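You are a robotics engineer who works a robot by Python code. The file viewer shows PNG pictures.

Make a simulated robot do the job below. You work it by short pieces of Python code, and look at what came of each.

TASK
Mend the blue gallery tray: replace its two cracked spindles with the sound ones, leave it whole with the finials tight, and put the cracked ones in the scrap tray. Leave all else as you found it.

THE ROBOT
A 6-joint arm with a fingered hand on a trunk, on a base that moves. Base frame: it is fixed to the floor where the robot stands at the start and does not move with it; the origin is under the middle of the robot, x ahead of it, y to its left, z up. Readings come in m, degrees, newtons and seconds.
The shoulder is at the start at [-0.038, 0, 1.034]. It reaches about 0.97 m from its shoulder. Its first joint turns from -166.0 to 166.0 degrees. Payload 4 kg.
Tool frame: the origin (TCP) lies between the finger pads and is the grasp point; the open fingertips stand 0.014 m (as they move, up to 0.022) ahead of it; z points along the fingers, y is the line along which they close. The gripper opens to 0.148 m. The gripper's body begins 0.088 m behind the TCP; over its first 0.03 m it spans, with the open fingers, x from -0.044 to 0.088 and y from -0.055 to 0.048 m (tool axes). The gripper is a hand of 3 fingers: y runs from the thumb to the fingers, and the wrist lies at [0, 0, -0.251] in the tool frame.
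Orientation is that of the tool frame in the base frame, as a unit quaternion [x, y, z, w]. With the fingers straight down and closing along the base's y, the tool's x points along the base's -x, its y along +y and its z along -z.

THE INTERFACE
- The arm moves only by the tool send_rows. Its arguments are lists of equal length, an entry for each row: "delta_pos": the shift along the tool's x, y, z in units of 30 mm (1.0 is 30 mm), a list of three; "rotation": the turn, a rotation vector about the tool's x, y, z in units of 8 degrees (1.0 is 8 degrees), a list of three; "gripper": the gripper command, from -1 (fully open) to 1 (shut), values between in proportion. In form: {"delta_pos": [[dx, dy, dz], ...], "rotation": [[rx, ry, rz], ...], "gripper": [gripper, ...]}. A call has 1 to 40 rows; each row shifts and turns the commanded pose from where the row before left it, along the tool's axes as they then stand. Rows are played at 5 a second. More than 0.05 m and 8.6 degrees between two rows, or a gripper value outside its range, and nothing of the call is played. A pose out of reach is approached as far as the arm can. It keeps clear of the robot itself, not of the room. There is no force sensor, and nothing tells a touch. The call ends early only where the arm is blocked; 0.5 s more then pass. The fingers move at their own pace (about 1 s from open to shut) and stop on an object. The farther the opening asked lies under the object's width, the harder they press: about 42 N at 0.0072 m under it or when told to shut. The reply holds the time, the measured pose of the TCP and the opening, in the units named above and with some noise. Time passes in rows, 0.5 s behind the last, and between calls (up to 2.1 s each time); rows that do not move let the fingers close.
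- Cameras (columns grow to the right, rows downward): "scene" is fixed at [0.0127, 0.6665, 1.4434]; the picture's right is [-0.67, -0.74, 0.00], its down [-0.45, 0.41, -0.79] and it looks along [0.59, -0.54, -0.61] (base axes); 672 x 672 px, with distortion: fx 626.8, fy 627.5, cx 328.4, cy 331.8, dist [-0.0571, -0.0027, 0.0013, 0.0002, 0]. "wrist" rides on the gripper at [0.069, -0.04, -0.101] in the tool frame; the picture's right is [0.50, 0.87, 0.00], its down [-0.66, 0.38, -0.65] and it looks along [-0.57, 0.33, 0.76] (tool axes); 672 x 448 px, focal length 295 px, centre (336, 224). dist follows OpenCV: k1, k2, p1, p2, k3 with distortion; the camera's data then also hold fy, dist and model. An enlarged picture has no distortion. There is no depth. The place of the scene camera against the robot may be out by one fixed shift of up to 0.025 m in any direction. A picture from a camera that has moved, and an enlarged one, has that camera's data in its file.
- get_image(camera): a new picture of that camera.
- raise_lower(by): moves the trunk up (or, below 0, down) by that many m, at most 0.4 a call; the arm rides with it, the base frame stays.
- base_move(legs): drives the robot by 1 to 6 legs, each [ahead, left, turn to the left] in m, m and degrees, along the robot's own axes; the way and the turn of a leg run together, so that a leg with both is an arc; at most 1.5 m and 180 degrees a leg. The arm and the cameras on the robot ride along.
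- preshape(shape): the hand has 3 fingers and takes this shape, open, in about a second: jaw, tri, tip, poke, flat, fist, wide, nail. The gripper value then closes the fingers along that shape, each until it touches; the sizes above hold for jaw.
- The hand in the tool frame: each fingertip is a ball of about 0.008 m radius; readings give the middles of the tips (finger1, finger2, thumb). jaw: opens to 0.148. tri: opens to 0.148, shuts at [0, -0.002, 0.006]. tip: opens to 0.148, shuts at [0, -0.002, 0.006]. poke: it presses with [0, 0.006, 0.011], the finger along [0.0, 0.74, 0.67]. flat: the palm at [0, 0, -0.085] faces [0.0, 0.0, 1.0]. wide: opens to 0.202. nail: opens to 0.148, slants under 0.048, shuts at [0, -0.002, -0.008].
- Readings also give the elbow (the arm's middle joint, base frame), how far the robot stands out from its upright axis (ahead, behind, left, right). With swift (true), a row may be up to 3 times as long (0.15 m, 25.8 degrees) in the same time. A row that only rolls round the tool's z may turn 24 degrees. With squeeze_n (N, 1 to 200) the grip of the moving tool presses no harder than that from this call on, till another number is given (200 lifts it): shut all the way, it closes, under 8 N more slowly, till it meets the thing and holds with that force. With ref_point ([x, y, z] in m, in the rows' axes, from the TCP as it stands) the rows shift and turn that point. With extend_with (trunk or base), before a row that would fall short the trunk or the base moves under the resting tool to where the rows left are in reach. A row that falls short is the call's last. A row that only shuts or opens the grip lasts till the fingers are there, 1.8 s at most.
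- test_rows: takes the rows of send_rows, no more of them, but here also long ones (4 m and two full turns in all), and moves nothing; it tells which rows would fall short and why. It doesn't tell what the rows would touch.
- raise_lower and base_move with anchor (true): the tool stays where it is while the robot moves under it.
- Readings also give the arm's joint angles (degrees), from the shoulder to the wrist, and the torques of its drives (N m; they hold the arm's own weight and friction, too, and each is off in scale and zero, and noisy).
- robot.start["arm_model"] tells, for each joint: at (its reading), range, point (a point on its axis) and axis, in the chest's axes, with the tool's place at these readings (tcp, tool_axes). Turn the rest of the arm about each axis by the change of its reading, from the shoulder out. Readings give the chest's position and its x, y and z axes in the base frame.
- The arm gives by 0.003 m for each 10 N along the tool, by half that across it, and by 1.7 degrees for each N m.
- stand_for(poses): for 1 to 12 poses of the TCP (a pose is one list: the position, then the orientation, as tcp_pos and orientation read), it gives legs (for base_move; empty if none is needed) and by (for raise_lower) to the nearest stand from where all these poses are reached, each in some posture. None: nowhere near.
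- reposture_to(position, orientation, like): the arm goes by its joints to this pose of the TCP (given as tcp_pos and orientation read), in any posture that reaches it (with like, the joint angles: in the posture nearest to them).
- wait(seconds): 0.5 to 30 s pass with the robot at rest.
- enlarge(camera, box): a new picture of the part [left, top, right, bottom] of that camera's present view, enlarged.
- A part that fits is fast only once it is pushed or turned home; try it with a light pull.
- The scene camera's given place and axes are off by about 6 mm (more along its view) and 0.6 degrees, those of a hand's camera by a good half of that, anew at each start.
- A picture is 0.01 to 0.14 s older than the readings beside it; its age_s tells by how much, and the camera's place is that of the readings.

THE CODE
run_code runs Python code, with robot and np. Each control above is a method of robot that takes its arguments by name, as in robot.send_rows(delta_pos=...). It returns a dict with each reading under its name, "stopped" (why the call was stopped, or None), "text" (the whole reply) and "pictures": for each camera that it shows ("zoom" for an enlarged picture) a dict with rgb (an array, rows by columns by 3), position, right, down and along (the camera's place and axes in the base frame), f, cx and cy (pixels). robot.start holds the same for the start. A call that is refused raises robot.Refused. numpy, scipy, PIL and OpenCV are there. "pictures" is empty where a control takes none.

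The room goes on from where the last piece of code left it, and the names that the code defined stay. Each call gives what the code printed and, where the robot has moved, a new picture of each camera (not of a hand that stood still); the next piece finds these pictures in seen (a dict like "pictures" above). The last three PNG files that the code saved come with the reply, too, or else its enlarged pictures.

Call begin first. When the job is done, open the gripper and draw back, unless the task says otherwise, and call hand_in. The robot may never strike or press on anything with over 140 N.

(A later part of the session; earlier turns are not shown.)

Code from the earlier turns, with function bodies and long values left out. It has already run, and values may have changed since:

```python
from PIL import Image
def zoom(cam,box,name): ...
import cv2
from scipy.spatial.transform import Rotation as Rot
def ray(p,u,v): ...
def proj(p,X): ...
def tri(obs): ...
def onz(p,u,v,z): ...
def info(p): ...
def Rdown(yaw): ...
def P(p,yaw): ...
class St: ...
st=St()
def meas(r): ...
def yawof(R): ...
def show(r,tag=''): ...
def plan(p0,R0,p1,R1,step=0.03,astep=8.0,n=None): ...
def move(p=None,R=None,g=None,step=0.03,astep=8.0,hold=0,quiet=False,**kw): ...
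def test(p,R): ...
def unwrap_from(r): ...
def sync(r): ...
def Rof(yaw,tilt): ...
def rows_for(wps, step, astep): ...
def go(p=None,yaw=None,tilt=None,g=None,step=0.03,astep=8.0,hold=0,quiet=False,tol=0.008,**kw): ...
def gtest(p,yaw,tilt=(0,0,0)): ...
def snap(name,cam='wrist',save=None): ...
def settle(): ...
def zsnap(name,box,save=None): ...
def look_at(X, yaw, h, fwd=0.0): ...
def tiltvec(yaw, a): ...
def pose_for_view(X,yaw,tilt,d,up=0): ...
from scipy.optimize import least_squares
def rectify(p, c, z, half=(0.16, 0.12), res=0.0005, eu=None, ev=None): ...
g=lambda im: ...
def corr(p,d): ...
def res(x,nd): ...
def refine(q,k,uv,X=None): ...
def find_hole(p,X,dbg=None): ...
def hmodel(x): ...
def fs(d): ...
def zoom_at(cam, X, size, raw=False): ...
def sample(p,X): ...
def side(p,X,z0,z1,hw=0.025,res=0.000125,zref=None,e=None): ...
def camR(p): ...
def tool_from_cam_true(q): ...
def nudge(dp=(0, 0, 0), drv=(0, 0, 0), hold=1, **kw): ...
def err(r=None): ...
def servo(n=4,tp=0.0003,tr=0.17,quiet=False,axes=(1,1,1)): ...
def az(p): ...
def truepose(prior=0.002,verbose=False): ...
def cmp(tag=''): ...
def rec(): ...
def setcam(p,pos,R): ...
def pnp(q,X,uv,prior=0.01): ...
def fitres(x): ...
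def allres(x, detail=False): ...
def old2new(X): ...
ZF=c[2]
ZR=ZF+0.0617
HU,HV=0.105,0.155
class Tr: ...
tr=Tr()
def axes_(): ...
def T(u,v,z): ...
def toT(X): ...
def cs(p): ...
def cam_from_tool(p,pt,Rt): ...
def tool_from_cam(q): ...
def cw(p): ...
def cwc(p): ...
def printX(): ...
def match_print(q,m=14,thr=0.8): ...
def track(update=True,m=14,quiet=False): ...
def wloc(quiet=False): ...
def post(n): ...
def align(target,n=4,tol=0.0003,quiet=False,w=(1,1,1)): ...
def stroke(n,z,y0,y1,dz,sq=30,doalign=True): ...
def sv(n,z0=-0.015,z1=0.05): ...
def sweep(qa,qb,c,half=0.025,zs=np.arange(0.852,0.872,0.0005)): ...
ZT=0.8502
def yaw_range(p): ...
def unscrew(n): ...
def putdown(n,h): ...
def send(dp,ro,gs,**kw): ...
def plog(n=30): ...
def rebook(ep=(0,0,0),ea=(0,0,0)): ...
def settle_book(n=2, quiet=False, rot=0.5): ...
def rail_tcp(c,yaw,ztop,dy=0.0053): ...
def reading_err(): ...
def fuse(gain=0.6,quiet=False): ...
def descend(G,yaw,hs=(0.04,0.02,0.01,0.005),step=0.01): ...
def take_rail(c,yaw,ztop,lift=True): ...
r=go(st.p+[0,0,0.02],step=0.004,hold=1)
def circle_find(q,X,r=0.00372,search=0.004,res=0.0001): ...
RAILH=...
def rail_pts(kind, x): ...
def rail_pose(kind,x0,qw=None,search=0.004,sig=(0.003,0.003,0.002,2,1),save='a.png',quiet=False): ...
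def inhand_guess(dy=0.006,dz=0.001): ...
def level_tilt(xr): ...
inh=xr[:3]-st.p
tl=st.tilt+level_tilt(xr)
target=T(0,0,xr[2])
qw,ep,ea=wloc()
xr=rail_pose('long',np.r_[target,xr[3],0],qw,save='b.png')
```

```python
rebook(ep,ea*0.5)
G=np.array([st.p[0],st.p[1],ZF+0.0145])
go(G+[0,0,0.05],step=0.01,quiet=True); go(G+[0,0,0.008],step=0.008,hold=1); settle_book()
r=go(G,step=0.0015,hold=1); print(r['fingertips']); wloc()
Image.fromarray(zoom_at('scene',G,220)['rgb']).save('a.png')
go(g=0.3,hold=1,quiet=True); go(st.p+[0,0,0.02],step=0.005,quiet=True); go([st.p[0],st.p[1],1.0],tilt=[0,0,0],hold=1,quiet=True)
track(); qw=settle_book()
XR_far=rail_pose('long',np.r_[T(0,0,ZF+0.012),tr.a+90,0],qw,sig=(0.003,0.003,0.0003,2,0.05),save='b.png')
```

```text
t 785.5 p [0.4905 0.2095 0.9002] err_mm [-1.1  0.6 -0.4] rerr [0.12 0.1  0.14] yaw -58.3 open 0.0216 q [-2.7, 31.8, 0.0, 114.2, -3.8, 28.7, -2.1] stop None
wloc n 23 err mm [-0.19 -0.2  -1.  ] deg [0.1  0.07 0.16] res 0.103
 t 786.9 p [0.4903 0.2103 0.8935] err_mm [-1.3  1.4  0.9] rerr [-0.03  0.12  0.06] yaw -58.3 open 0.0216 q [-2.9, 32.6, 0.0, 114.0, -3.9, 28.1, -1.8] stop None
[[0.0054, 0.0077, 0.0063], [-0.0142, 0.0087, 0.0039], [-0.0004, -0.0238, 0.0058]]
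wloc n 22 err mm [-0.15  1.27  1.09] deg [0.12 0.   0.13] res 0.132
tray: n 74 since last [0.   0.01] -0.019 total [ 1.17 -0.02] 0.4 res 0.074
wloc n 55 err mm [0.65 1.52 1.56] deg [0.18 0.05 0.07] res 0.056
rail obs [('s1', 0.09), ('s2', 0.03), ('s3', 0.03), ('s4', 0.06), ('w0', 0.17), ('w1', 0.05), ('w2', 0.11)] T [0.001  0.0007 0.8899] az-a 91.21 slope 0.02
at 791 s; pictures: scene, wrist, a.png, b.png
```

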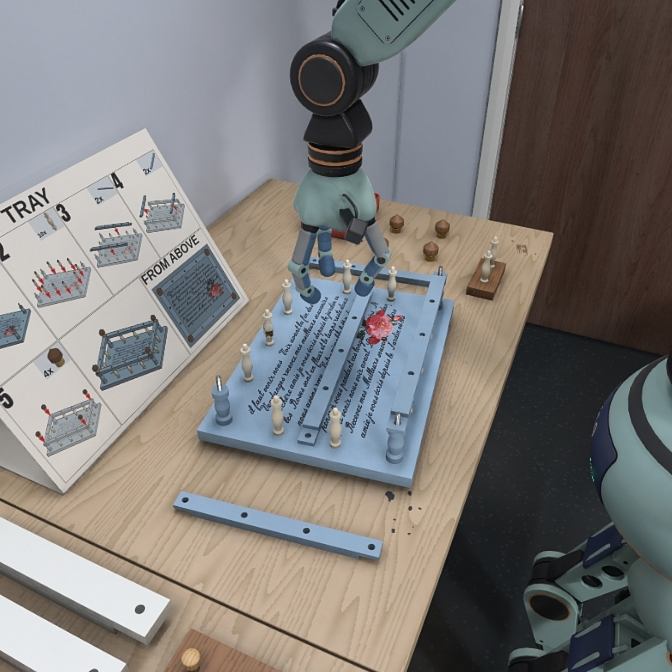

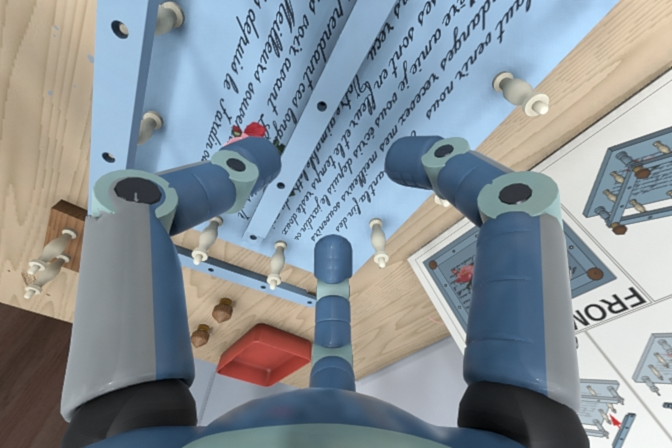

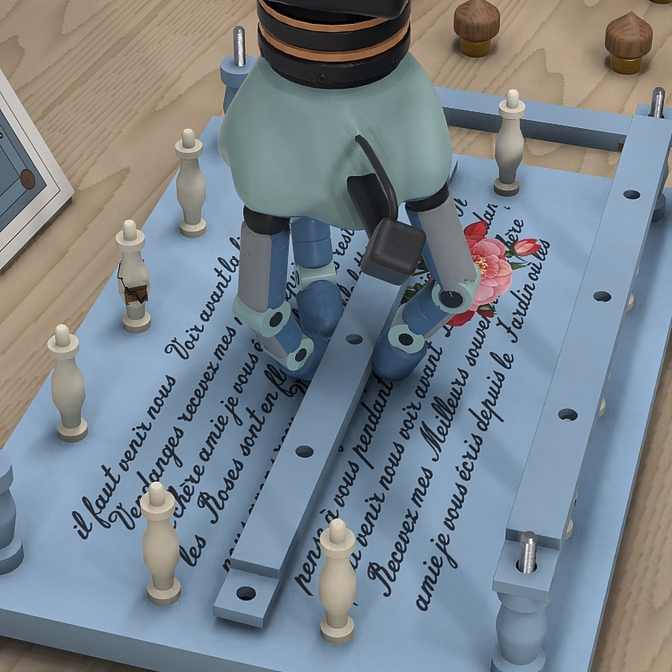

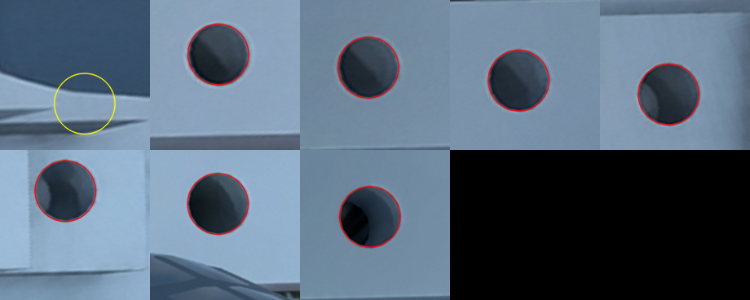

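```python
def take_spindle(B,yaw,sq=8,loc=True):
    G=B+[0,0,0.031]
    go([G[0],G[1],1.0],yaw=yaw,tilt=[0,0,0],g=0.4,quiet=True)
    for h,stp in ((0.05,0.02),(0.02,0.008),(0.004,0.005)):
        go(G+[0,0,h],yaw=yaw,tilt=[0,0,0],step=stp,hold=1,quiet=True)
        q,ep,ea=wloc()
        if ep is None: fuse(0.6)
        else: rebook(ep,ea*0.5)
    go(G,yaw=yaw,tilt=[0,0,0],step=0.002,hold=1); wloc()
    r=go(g=1,hold=6,squeeze_n=sq,quiet=True); print(r['opening'],r['fingertips'])
B=T(HU,0,ZF)
take_spindle(B,tr.a-90)
ims=[side(zoom_at('scene',B+[0,0,0.03],112),B,ZF-0.015,ZF+0.09,hw=0.025)]
r=go(st.p+[0,0,0.005],step=0.001,hold=1); ims.append(side(zoom_at('scene',B+[0,0,0.03],112),B,ZF-0.015,ZF+0.09,hw=0.025))
r=go(st.p+[0,0,0.013],step=0.002,hold=1); ims.append(side(zoom_at('scene',B+[0,0,0.03],112),B,ZF-0.015,ZF+0.09,hw=0.025))
print(r['fingertips']); track()
Image.fromarray(np.hstack(ims)).save('a.png')
```

```text
wloc n 21 err mm [-1.11  0.23 -0.92] deg [0.02 0.07 0.24] res 0.063
wloc n 18 err mm [-0.09 -0.52  0.28] deg [-0.06  0.21 -0.27] res 0.113
wloc n 13 err mm [-0.39 -0.59 -0.79] deg [ 0.03 -0.01 -0.23] res 0.07
 t 796.1 p [0.5744 0.2587 0.9093] err_mm [0.7 0.2 0.2] rerr [-0.06 -0.1  -0.08] yaw -58.7 open 0.0444 q [-3.0, 40.5, 0.0, 92.6, -0.7, 41.7, -4.4] stop None
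wloc n 12 err mm [ 0.5  -0.11  0.06] deg [-0.21 -0.18  0.07] res 0.044
0.0098 [[0.0105, 0.0063, 0.0062], [-0.012, 0.0074, 0.0058], [0.0, -0.0135, 0.0063]]
 t 800.2 p [0.5736 0.2582 0.9136] err_mm [-0.1 -0.3 -0.5] rerr [-0.16 -0.04  0.18] yaw -58.4 open 0.0098 q [-3.0, 40.0, 0.0, 92.6, -0.7, 42.1, -4.4] stop None
 t 801.9 p [0.5733 0.2591 0.929 ] err_mm [-0.4  0.6  1.9] rerr [-0.16 -0.04  0.18] yaw -58.4 open 0.0098 q [-3.0, 38.6, 0.0, 92.5, -0.7, 43.6, -4.4] stop None
[[0.0105, 0.0063, 0.0062], [-0.012, 0.0074, 0.0058], [0.0, -0.0135, 0.0063]]
tray: n 72 since last [ 0. -0.] 0.004 total [ 1.17 -0.03] 0.404 res 0.071
at 802 s; pictures: scene, wrist, a.png
```

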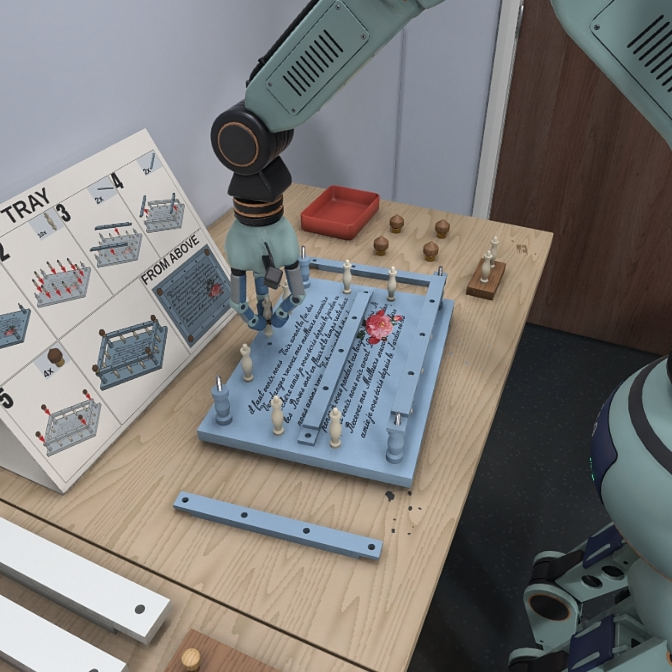

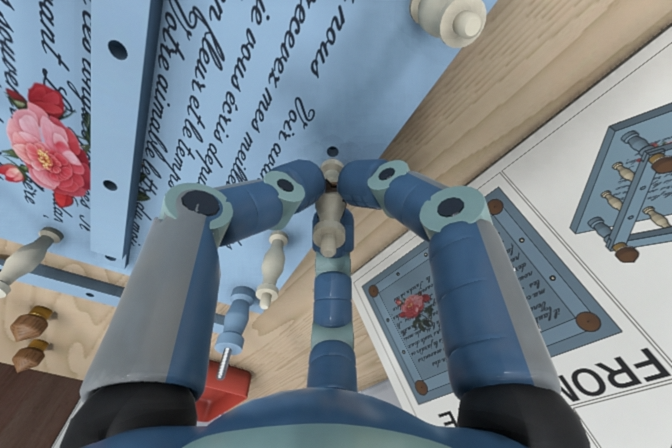

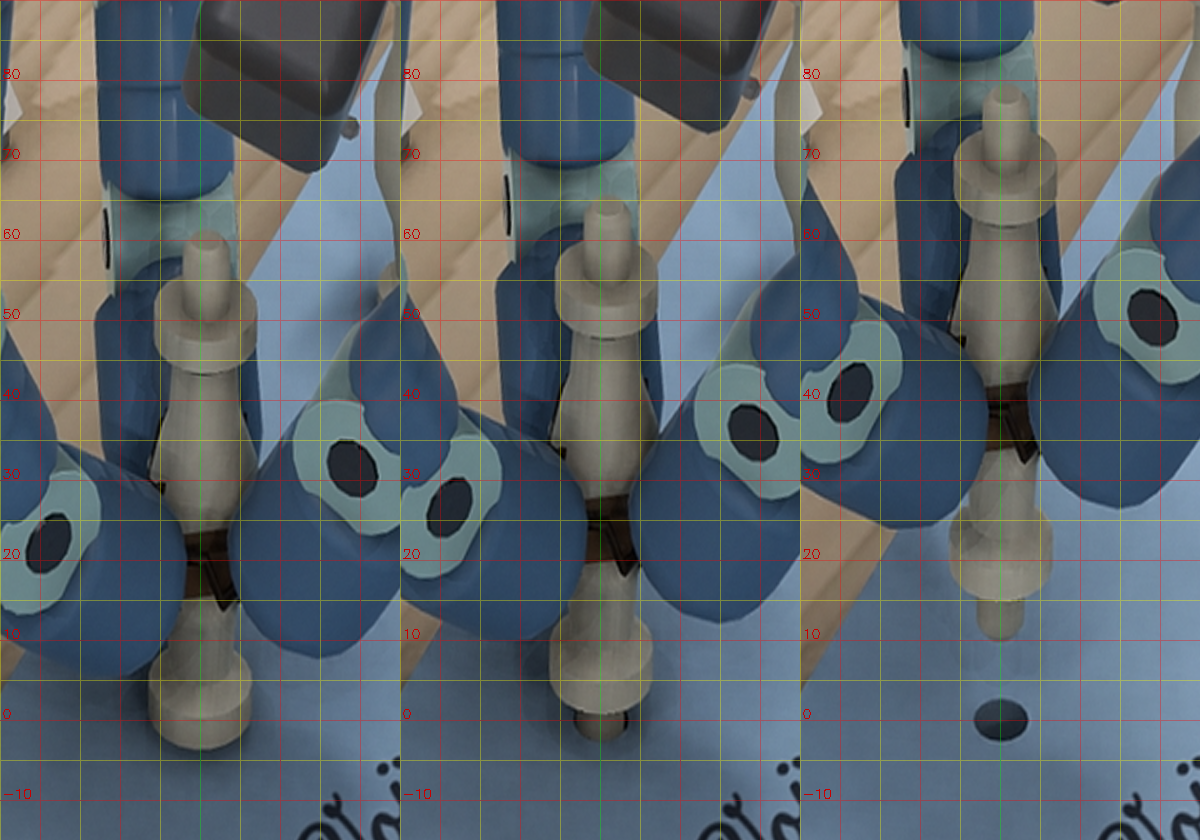

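```python
go([st.p[0],st.p[1],1.02],step=0.015,quiet=True)
go(T(0.07,-0.33,1.02),hold=1,quiet=True); fuse(0.8)
qs=zoom_at('scene',T(0.14,-0.44,0.87),112); Image.fromarray(qs['rgb']).save('a.png')
qw=cwc(robot.get_image(camera='wrist')['pictures']['wrist'])
U,V=axes_()
ims=[]
for z in (0.882,):
    ims+= [rectify(q,T(0.14,-0.44,0),z,half=(0.12,0.12),res=0.0005,eu=U,ev=V)[0] for q in (qs,qw)]
Image.fromarray(np.hstack(ims)).save('b.png')
```

```text
fuse [-0.3  0.4  1. ] [-0.14 -0.13  0.05]
at 807 s; pictures: scene, wrist, a.png, b.png
```

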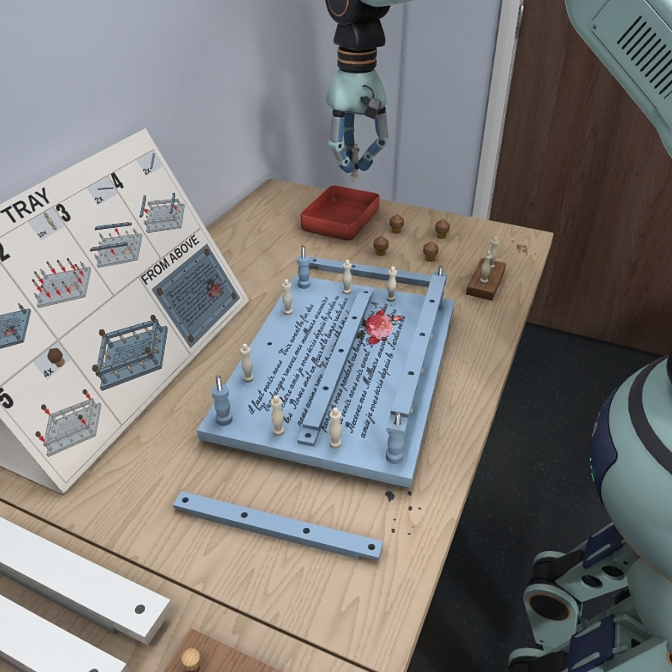

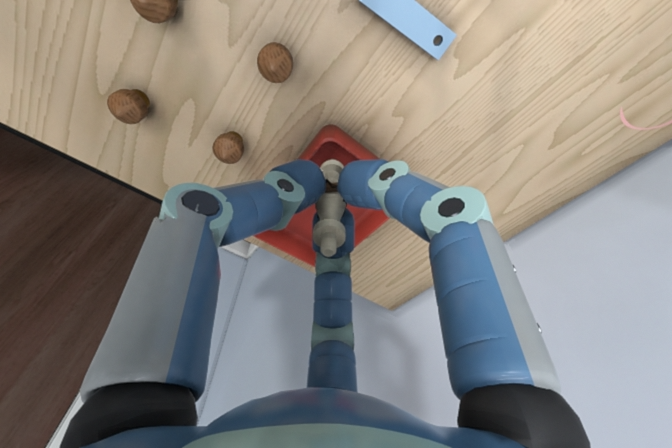

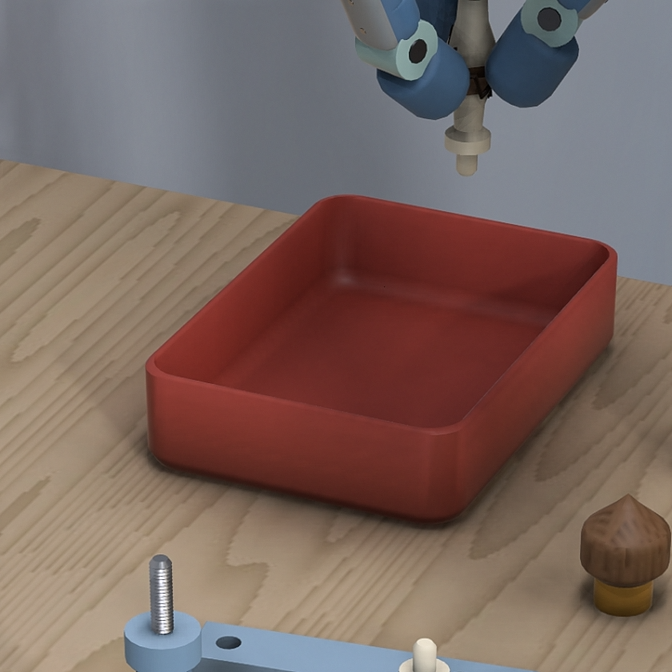

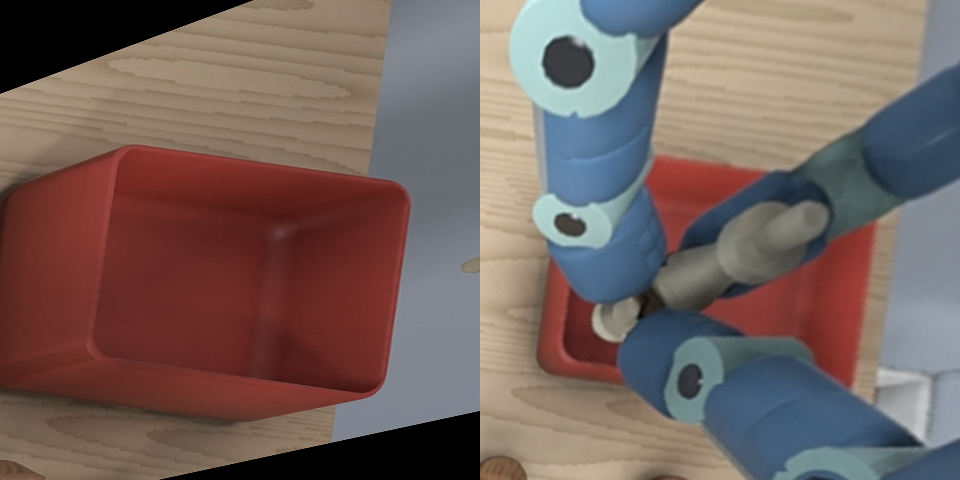

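```python
def scrap_pose(u,v,h=0.046,ang=25):
    X=T(u,v,ZT+h); a=np.radians(az(X)); tl=np.array([np.sin(a),-np.cos(a),0])*ang
    return X,tl
X,tl=scrap_pose(0.127,-0.452)
yw=az(X)-30   # the gap with the camera faces the robot
yw=az(X)-150
print(Rof(yw,tl).apply([0,0,1]), gtest(X+[0,0,0.09],yw,tl), gtest(X,yw,tl))
go(X+[0,0,0.09],yaw=yw,tilt=tl,step=0.015,hold=1); fuse(0.7)
go(X+[0,0,0.015],step=0.01,hold=1)
Image.fromarray(zoom_at('scene',X,112)['rgb']).save('a.png')
```

```text
[ 0.4166 -0.0711 -0.9063] every row is in reach
fingertips at the last pose, as now bent (base frame): [[0.841, -0.118, 0.987], [0.823, -0.126, 0.98], [0.827, -0.104, 0.979]] every row is in reach
fingertips at the last pose, as now bent (base frame): [[0.842, -0.118, 0.897], [0.824, -0.126, 0.89], [0.827, -0.104, 0.889]]
 t 810.2 p [ 0.8286 -0.1156  0.9865] err_mm [0.5 0.1 0.3] rerr [-0.11 -0.43 -0.  ] yaw -157.1 open 0.0114 q [33.6, 51.0, 0.0, 62.3, 4.6, 37.0, 57.3] stop None
  fuse [0.6 0.7 0.7] [-0.02 -0.5   0.02]
 t 812.2 p [ 0.8283 -0.1134  0.9123] err_mm [0.2 2.3 1.1] rerr [ 0.01 -0.24  0.01] yaw -157.1 open 0.0114 q [33.2, 56.9, 0.0, 63.5, 5.2, 29.8, 56.7] stop None
at 812 s; pictures: scene, wrist, a.png
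```

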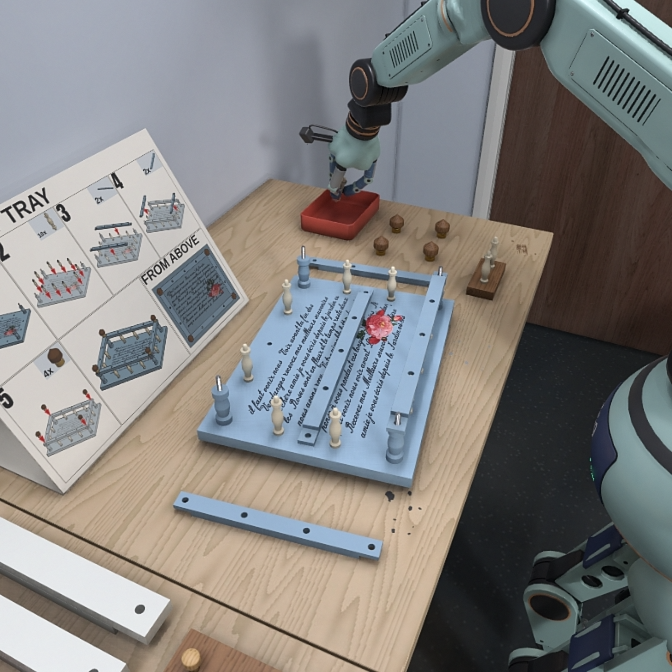

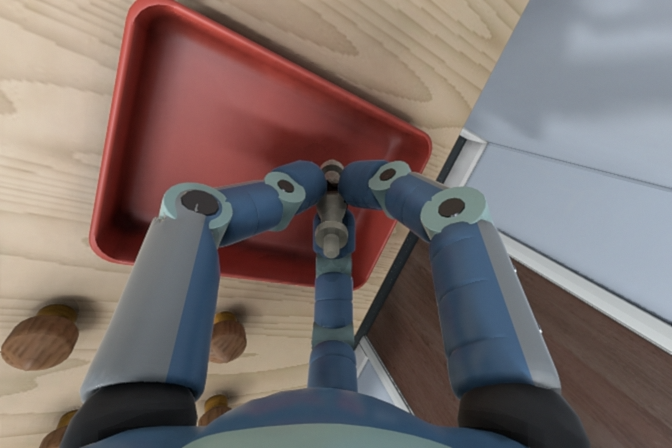

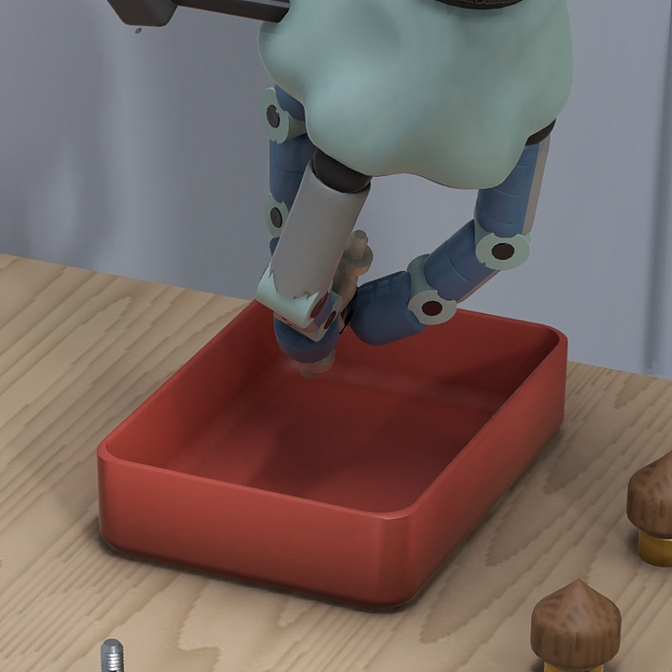

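```python
go(X-[0,0,0.003],step=0.004,hold=1)
go(g=0.5,hold=3,quiet=True)
go(X+[0,0,0.09],step=0.01,quiet=True)
Image.fromarray(zoom_at('scene',X-[0,0,0.03],112)['rgb']).save('a.png')
go(T(-0.16,-0.27,1.0),yaw=tr.a-90,tilt=[0,0,0],g=0.0,hold=1); fuse(0.9)
Image.fromarray(zoom_at('scene',T(-0.17,-0.3,0.9),112)['rgb']).save('b.png')
```

```text
t 813.6 p [ 0.8289 -0.1155  0.8924] err_mm [ 0.8  0.2 -0.8] rerr [ 0.01 -0.24  0.01] yaw -157.1 open 0.0114 q [33.2, 58.9, 0.0, 63.0, 5.4, 28.4, 56.5] stop None
 t 821.1 p [ 0.4892 -0.1098  0.9996] err_mm [ 0.9  0.2 -0.4] rerr [-0.1   0.06  0.33] yaw -58.3 open 0.0736 q [40.9, 18.2, 0.0, 117.8, 5.0, 40.1, -52.7] stop None
  fuse [1.1 0.3 0.2] [-0.12  0.    0.3 ]
at 821 s; pictures: scene, wrist, a.png, b.png
```

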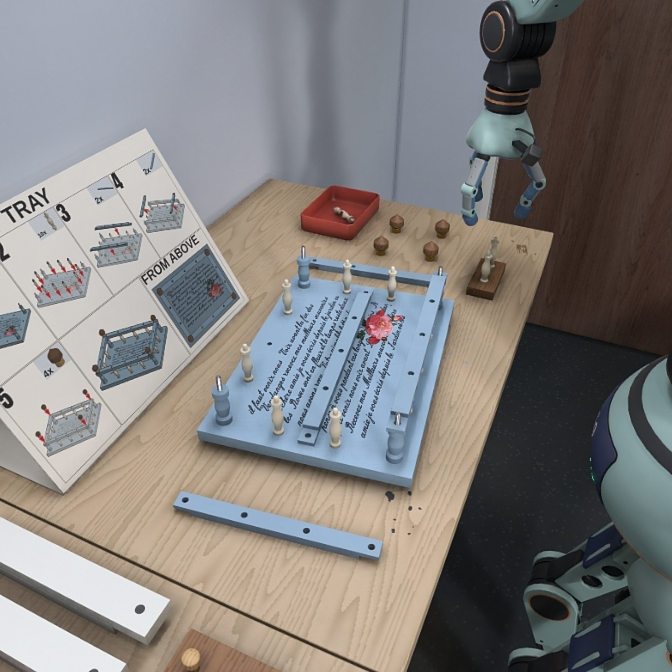

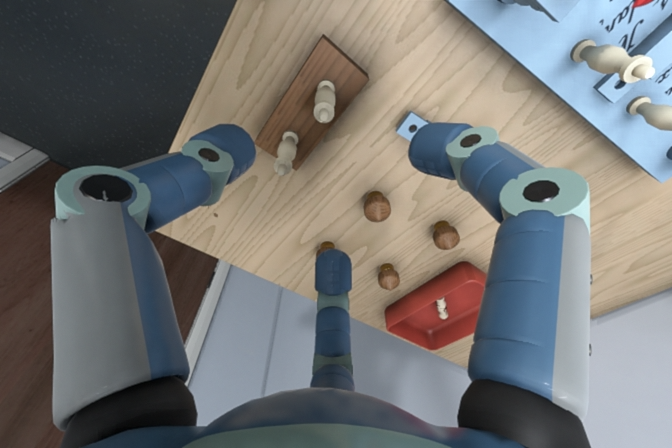

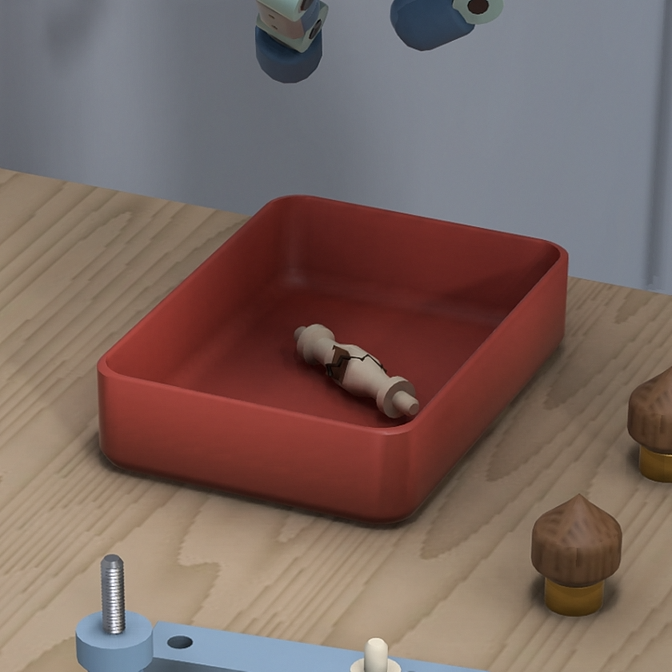

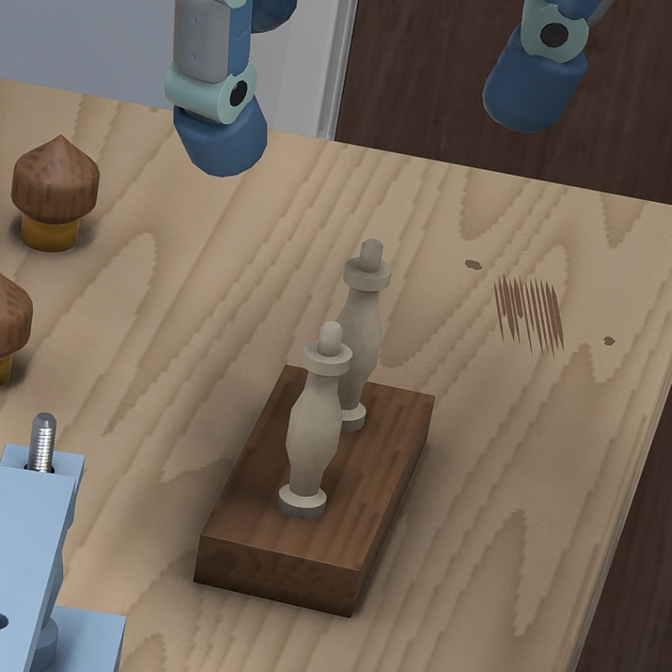

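```python
def wzoom(qw,X,size=112):
    u,v=proj(qw,X)[0]; h=size*2/3; l=np.clip(u-size/2,0,672-size);t=np.clip(v-h/2,0,448-h)
    p=robot.enlarge(camera='wrist',box=[float(l),float(t),float(l+size),float(t+h)])['pictures']['zoom']
    return setcam(p,qw['position'],camR(qw))
qs=zoom_at('scene',T(-0.17,-0.3,0.9),112); qw=cwc(robot.get_image(camera='wrist')['pictures']['wrist'])
t1=tri([(qs,331,325),(qw,326,119)]); t2=tri([(qs,372,243),(qw,282,172)]); print(t1,t2,toT(t1[0]),toT(t2[0]))
ims=[]
for t in (t1[0],t2[0]):
    Bs=np.array([t[0],t[1],t[2]-0.059])
    for q in (qs,wzoom(qw,t-[0,0,0.03])): ims.append(side(q,Bs,Bs[2]-0.015,Bs[2]+0.07,hw=0.015))
Image.fromarray(np.hstack(ims)).save('a.png')
```

```text
(array([ 0.4794, -0.1099,  0.9239]), array([0.0005, 0.0005])) (array([ 0.4981, -0.1553,  0.924 ]), array([0.0002, 0.0002])) [-0.1676 -0.2653  0.9239] [-0.1752 -0.3138  0.924 ]
at 821 s; pictures: a.png
```

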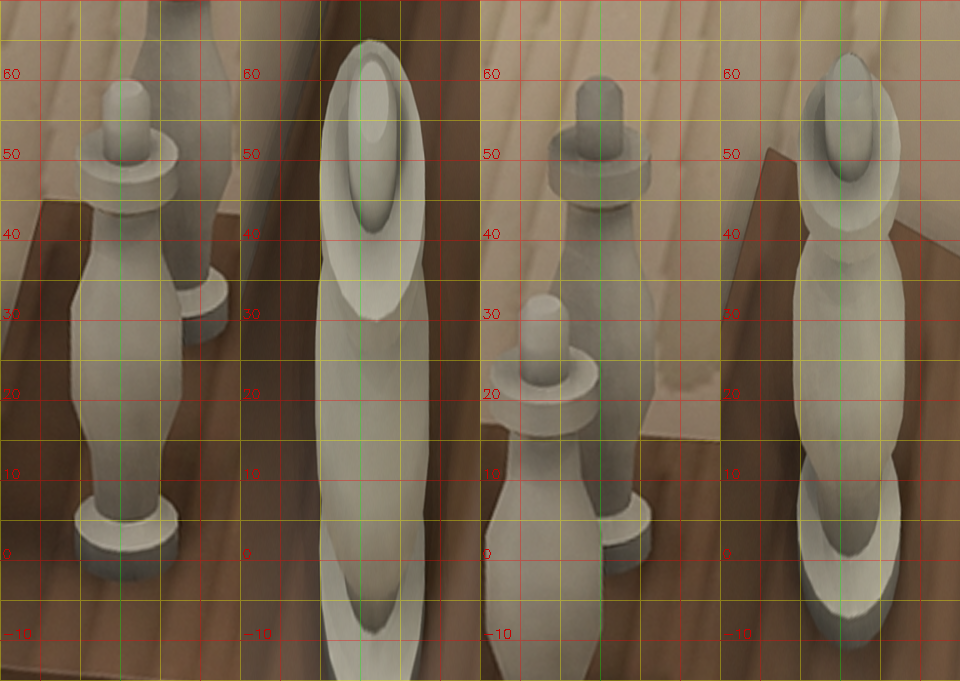

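```python
ZH=0.866
SP=[np.array([0.4790,-0.1108,ZH]),np.array([0.4978,-0.1558,ZH])]
def see_collar(B,search=0.004,save=None):
    qw=cwc(robot.get_image(camera='wrist')['pictures']['wrist']); X=B+[0,0,0.05]
    Y,fr,dbg=circle_find(wzoom(qw,X),X,r=0.0064,search=search); return Y,fr,dbg
def take_spare(B,yaw,sq=8):
    ims=[]; B=B.copy()
    go([B[0],B[1],1.0],yaw=yaw,tilt=[0,0,0],g=0.42,quiet=True)
    for h,stp in ((0.06,0.02),(0.035,0.008),(0.015,0.006),(0.003,0.004)):
        go(B+[0,0,0.031+h],yaw=yaw,tilt=[0,0,0],step=stp,hold=1,quiet=True)
        e,a=reading_err(); rebook([0,0,e[2]*0.5],a*0.3)
        Y,fr,dbg=see_collar(B); ims.append(cv2.resize(dbg,(200,200))); d=Y-B; d[2]=0
        print(h,'read',np.round(e*1000,1),'collar off',np.round(d*1000,2),round(fr,2))
        if fr>0.55: rebook(-d)
    go(B+[0,0,0.031],yaw=yaw,tilt=[0,0,0],step=0.002,hold=1)
    Y,fr,dbg=see_collar(B); ims.append(cv2.resize(dbg,(200,200))); print('final',np.round((Y-B)*1000,2),fr)
    Image.fromarray(np.hstack(ims)).save('a.png')
take_spare(SP[0],tr.a-69)
```

```text
0.06 read [-1.4 -1.5  0.9] collar off [-0.21  1.51  0.  ] 0.6
0.035 read [0.1 0.2 0.2] collar off [-1.15 -0.04  0.  ] 0.56
0.015 read [-2.9  2.2 -0.2] collar off [ 1.08 -0.89  0.  ] 0.42
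0.003 read [-1.2  2.  -0.1] collar off [ 0.66 -1.47  0.  ] 0.35
 t 827.6 p [ 0.4772 -0.1093  0.8973] err_mm [-1.8  1.5  0.3] rerr [0.26 0.4  0.13] yaw -37.4 open 0.0424 q [40.6, 30.1, 0.0, 121.7, 8.4, 24.8, -77.1] stop None
final [ 0.81 -1.52 50.  ] 0.375
at 828 s; pictures: scene, wrist, a.png
```

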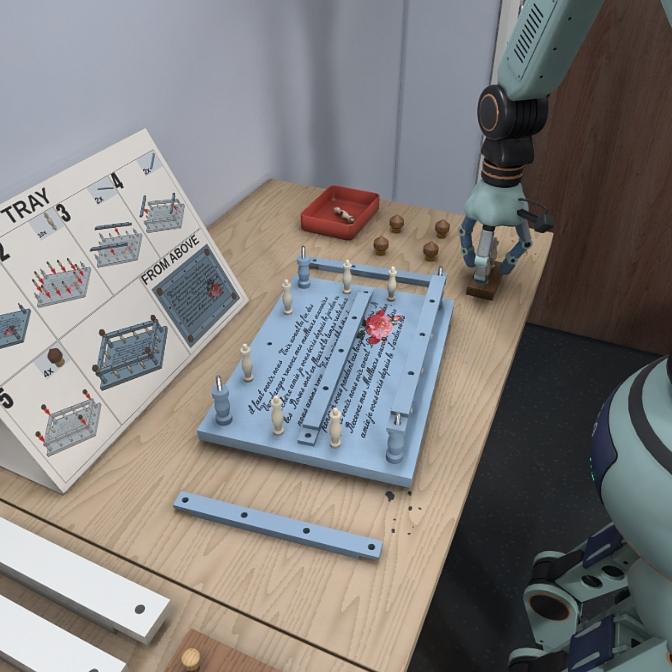

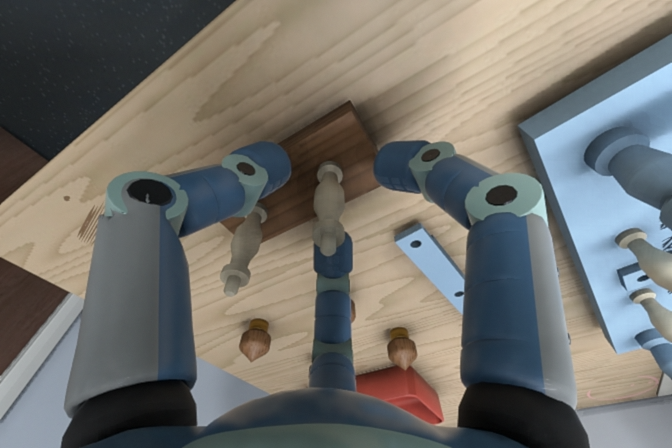

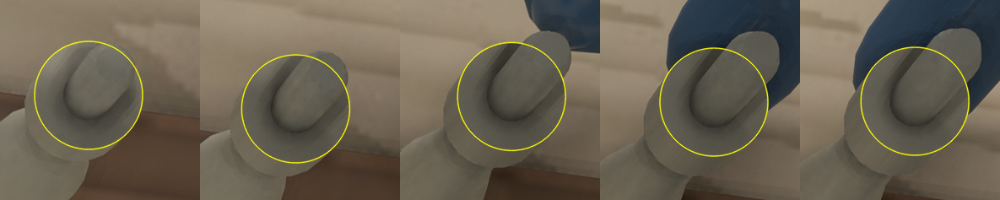

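```python
def centre_and_grip(B,yaw,sq=8):
    for i in range(4):
        Y,fr,dbg=see_collar(B); d=Y-B; d[2]=0; print('collar off',np.round(d*1000,2),round(fr,2))
        if np.abs(d).max()<0.0004 or i==3: break
        rebook(-d); go(B+[0,0,0.031],hold=1,quiet=True)
    r=go(g=1,hold=6,squeeze_n=sq,quiet=True); print(r['opening'],r['fingertips'])
    go(st.p+[0,0,0.005],step=0.001,quiet=True); r=go(st.p+[0,0,0.015],step=0.002,hold=1); print(r['fingertips'])
    Image.fromarray(zoom_at('scene',B+[0,0,0.03],112)['rgb']).save('a.png')
centre_and_grip(SP[0],tr.a-69)
```

```text
collar off [ 0.81 -1.52  0.  ] 0.38
collar off [0.03 0.65 0.  ] 0.48
collar off [0.02 0.55 0.  ] 0.48
collar off [ 0.06 -0.95  0.  ] 0.4
0.0097 [[0.0113, 0.0061, 0.0061], [-0.0105, 0.0067, 0.0064], [-0.0006, -0.0118, 0.0059]]
 t 835.1 p [ 0.4772 -0.1098  0.9177] err_mm [-1.8  1.   0.7] rerr [0.26 0.4  0.13] yaw -37.4 open 0.0098 q [41.0, 27.3, 0.0, 121.5, 7.6, 27.8, -76.6] stop None
[[0.0109, 0.0074, 0.0051], [-0.0114, 0.0071, 0.0059], [0.0005, -0.011, 0.0051]]
at 835 s; pictures: scene, wrist, a.png
```

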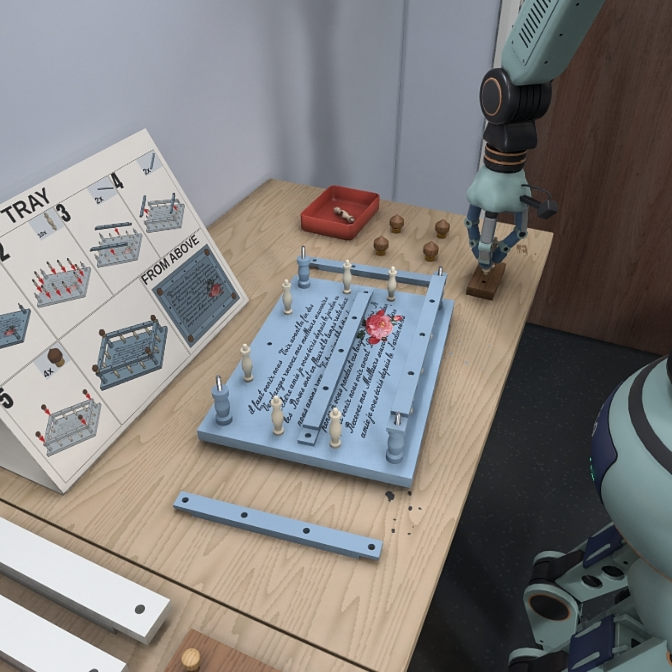

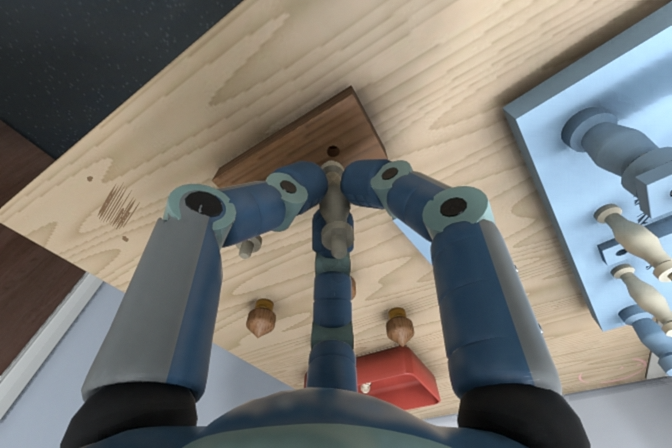

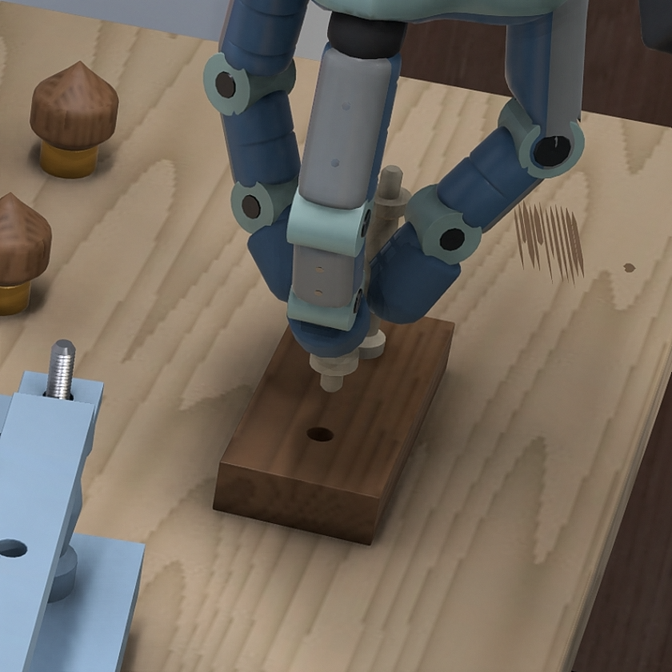

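```python
go([st.p[0],st.p[1],1.02],step=0.015,quiet=True)
B=T(HU,0,ZF); yw=tr.a-210
go([B[0],B[1],1.02],yaw=yw,tilt=[0,0,0],step=0.02,quiet=True)
for h,stp in ((0.06,0.015),(0.025,0.008),(0.013,0.004)):
    go(B+[0,0,0.031+h],yaw=yw,tilt=[0,0,0],step=stp,hold=1,quiet=True); qw=settle_book()
def two_views(B,qw,z0=-0.012,z1=0.085,hw=0.012,save='a.png',res=0.0001):
    qs=zoom_at('scene',B+[0,0,0.035],112); qz=wzoom(qw,B+[0,0,0.035],170)
    ims=[side(q,B,B[2]+z0,B[2]+z1,hw=hw,res=res) for q in (qs,qz)]
    Image.fromarray(np.hstack(ims)).save(save)
    E=[]
    for q in (qs,qz):
        d=B-q['position']; d[2]=0; d/=np.linalg.norm(d); E.append([d[1],-d[0]])
    return np.array(E),qs,qz
E,qs,qz=two_views(B,qw); print(E,st.p-B,st.tilt)
```

```text
wloc n 10 err mm [-0.89  0.3   1.23] deg [ 0.5   0.35 -0.19] res 0.046
wloc n 13 err mm [ 0.26 -0.81  0.48] deg [-0.18  0.07 -0.11] res 0.059
wloc n 18 err mm [-0.07  0.66 -0.26] deg [-0.12 -0.01 -0.09] res 0.063
[[-0.575  -0.8182]
 [-0.5109  0.8596]] [-0.0001  0.0007  0.0437] [-0.0624 -0.0036 -0.    ]
at 845 s; pictures: scene, wrist, a.png
```

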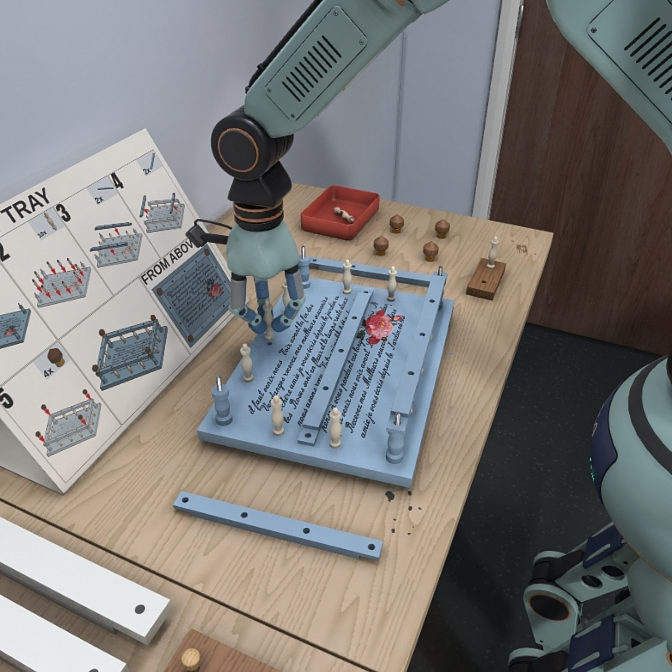

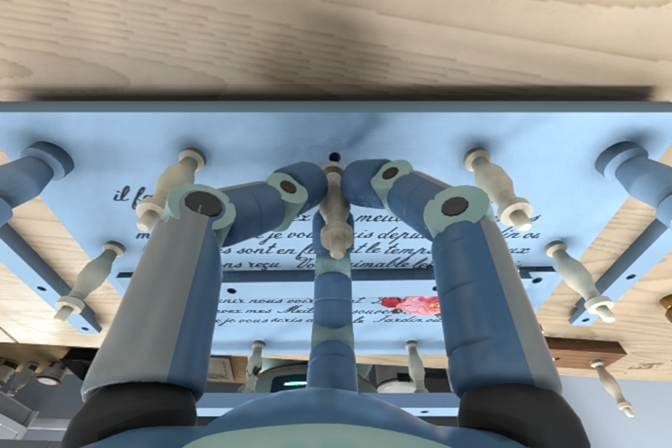

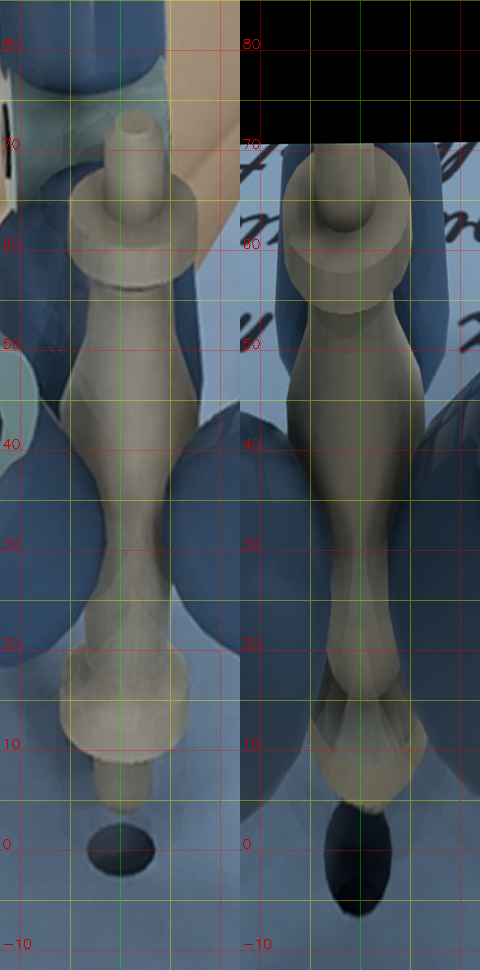

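```python
def correct_axis(E,tip_off,lean,tip_z,dz=0.0):
    d=np.linalg.solve(E,np.array(tip_off)/1000); t=np.linalg.solve(E,np.array(lean))
    rv=np.array([t[1],-t[0],0.])   # turns the leaning axis upright
    tip=np.array([B[0]+d[0],B[1]+d[1],tip_z]); Rr=Rot.from_rotvec(rv)
    newp=np.array([B[0],B[1],tip_z+dz])+Rr.apply(st.p-tip)
    go(newp,tilt=st.tilt+np.degrees(rv),step=0.002,astep=1,hold=2,quiet=True)
    print('d',d*1000,'rot',np.degrees(rv))
correct_axis(E,[0.15,1.5],[0.02,-0.045],ZF+0.005,dz=-0.002)
qw,ep,ea=wloc(); E,qs,qz=two_views(B,qw,z1=0.075)
```

```text
d [-1.4866  0.8614] rot [-2.2668 -1.2325  0.    ]
wloc n 17 err mm [-0.62 -0.74 -0.16] deg [ 0.12  0.17 -0.01] res 0.061
at 846 s; pictures: scene, wrist, a.png
```

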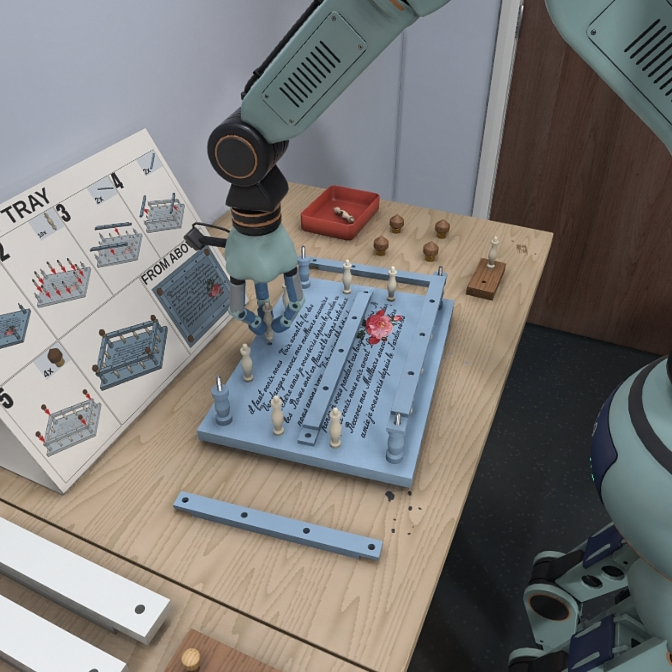

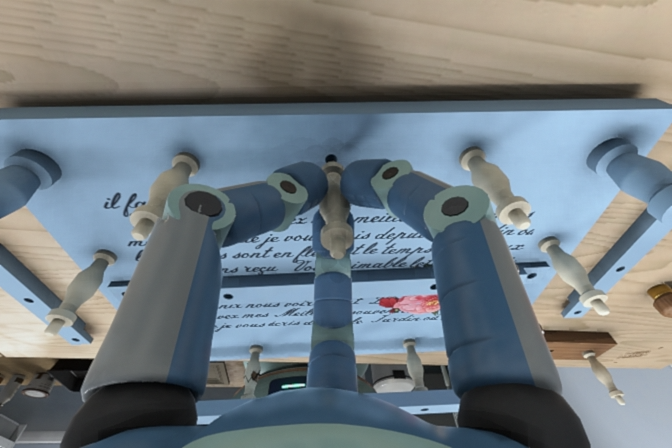

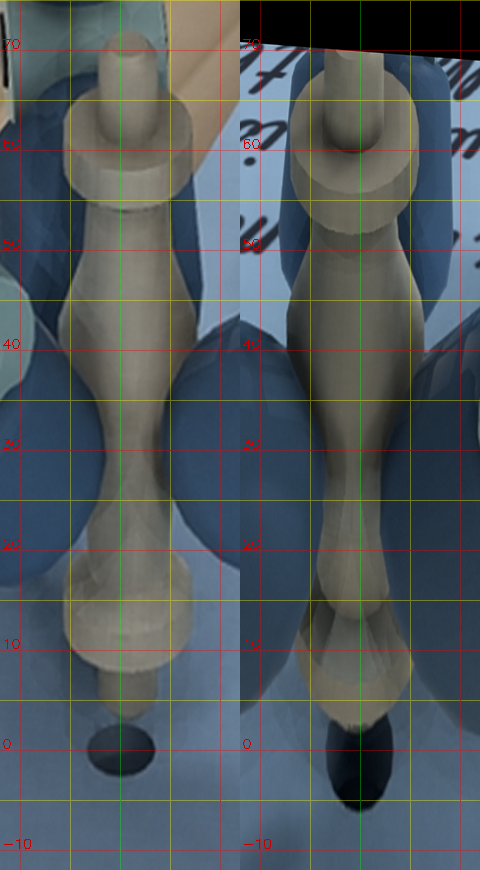

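```python
correct_axis(E,[0.6,-0.4],[0,0],ZF+0.003,dz=-0.002)
go(st.p-[0,0,0.004],step=0.0008,hold=1); qw,ep,ea=wloc(); two_views(B,qw,z1=0.075,save='a.png')
```

```text
d [-0.1844 -0.6038] rot [0. 0. 0.]
 t 848.5 p [0.5745 0.26   0.9142] err_mm [ 0.  -0.5  0.4] rerr [ 0.17 -0.05  0.12] yaw -178.5 open 0.0107 q [-4.1, 40.2, 0.0, 92.2, -4.2, 42.5, 119.4] stop None
wloc n 19 err mm [ 0.32 -0.13  0.82] deg [ 0.14  0.11 -0.01] res 0.048
at 849 s; pictures: scene, wrist, a.png
```

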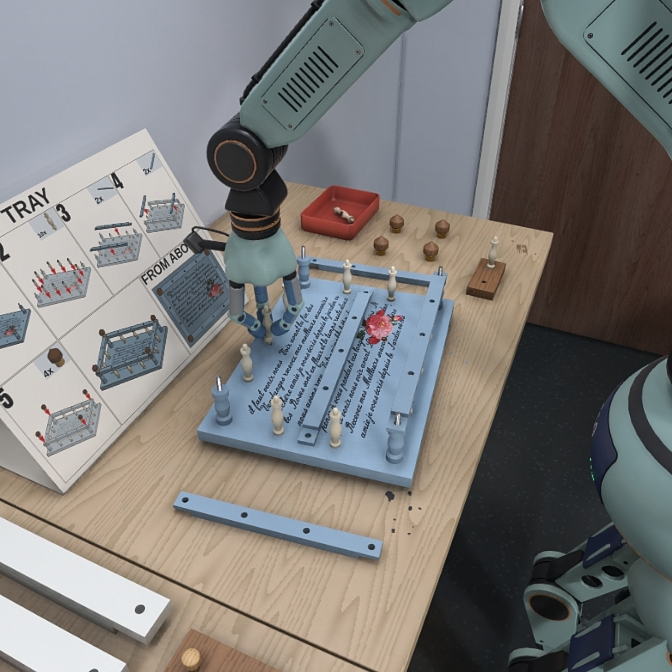

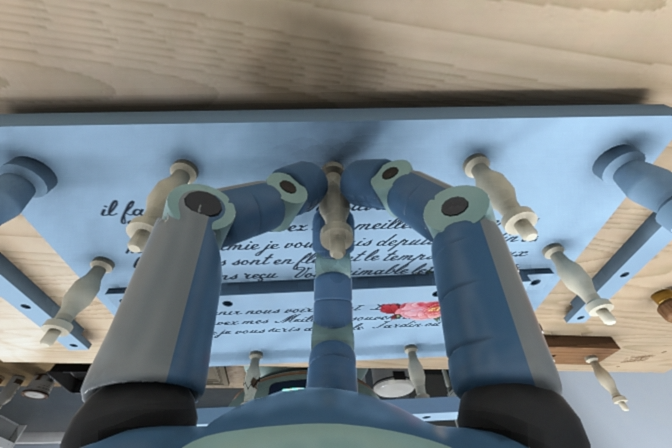

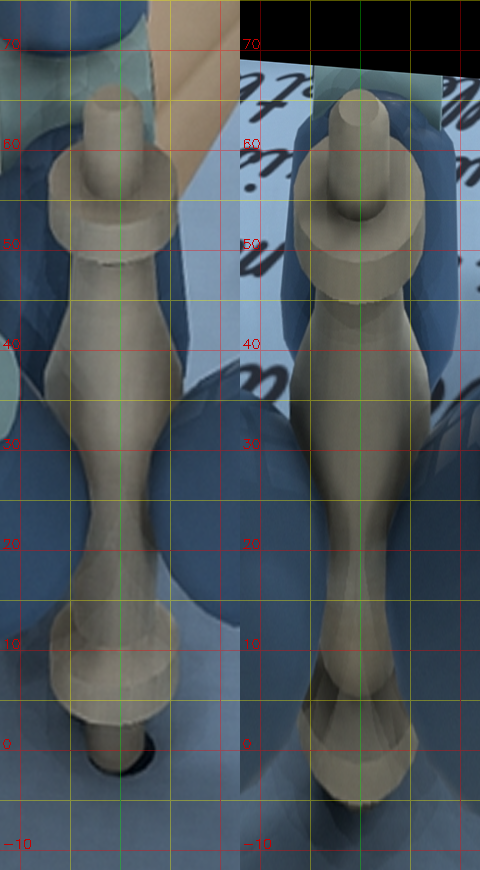

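```python
go(st.p+[-0.0002,-0.0003,-0.007],step=0.0008,hold=1); qw,ep,ea=wloc(); two_views(B,qw,z1=0.075,save='a.png')
go(g=0.42,hold=1,quiet=True); go(st.p+[0,0,0.05],step=0.005,quiet=True); go(st.p+[0,0,0.03],tilt=[0,0,0],hold=1,quiet=True)
track(); qw=settle_book(); two_views(B,qw,z1=0.075,save='b.png');
```

```text
t 850.6 p [0.5755 0.2605 0.9083] err_mm [1.2 0.3 1.5] rerr [0.16 0.18 0.12] yaw -178.5 open 0.0107 q [-4.1, 40.9, 0.0, 92.2, -4.3, 41.9, 119.5] stop None
wloc n 19 err mm [0.3  0.37 0.97] deg [0.08 0.11 0.01] res 0.037
tray: n 72 since last [0. 0.] 0.0 total [ 1.17 -0.03] 0.405 res 0.072
wloc n 31 err mm [ 0.17  0.39 -0.26] deg [ 0.28 -0.11 -0.04] res 0.059
at 855 s; pictures: scene, wrist, a.png, b.png
```

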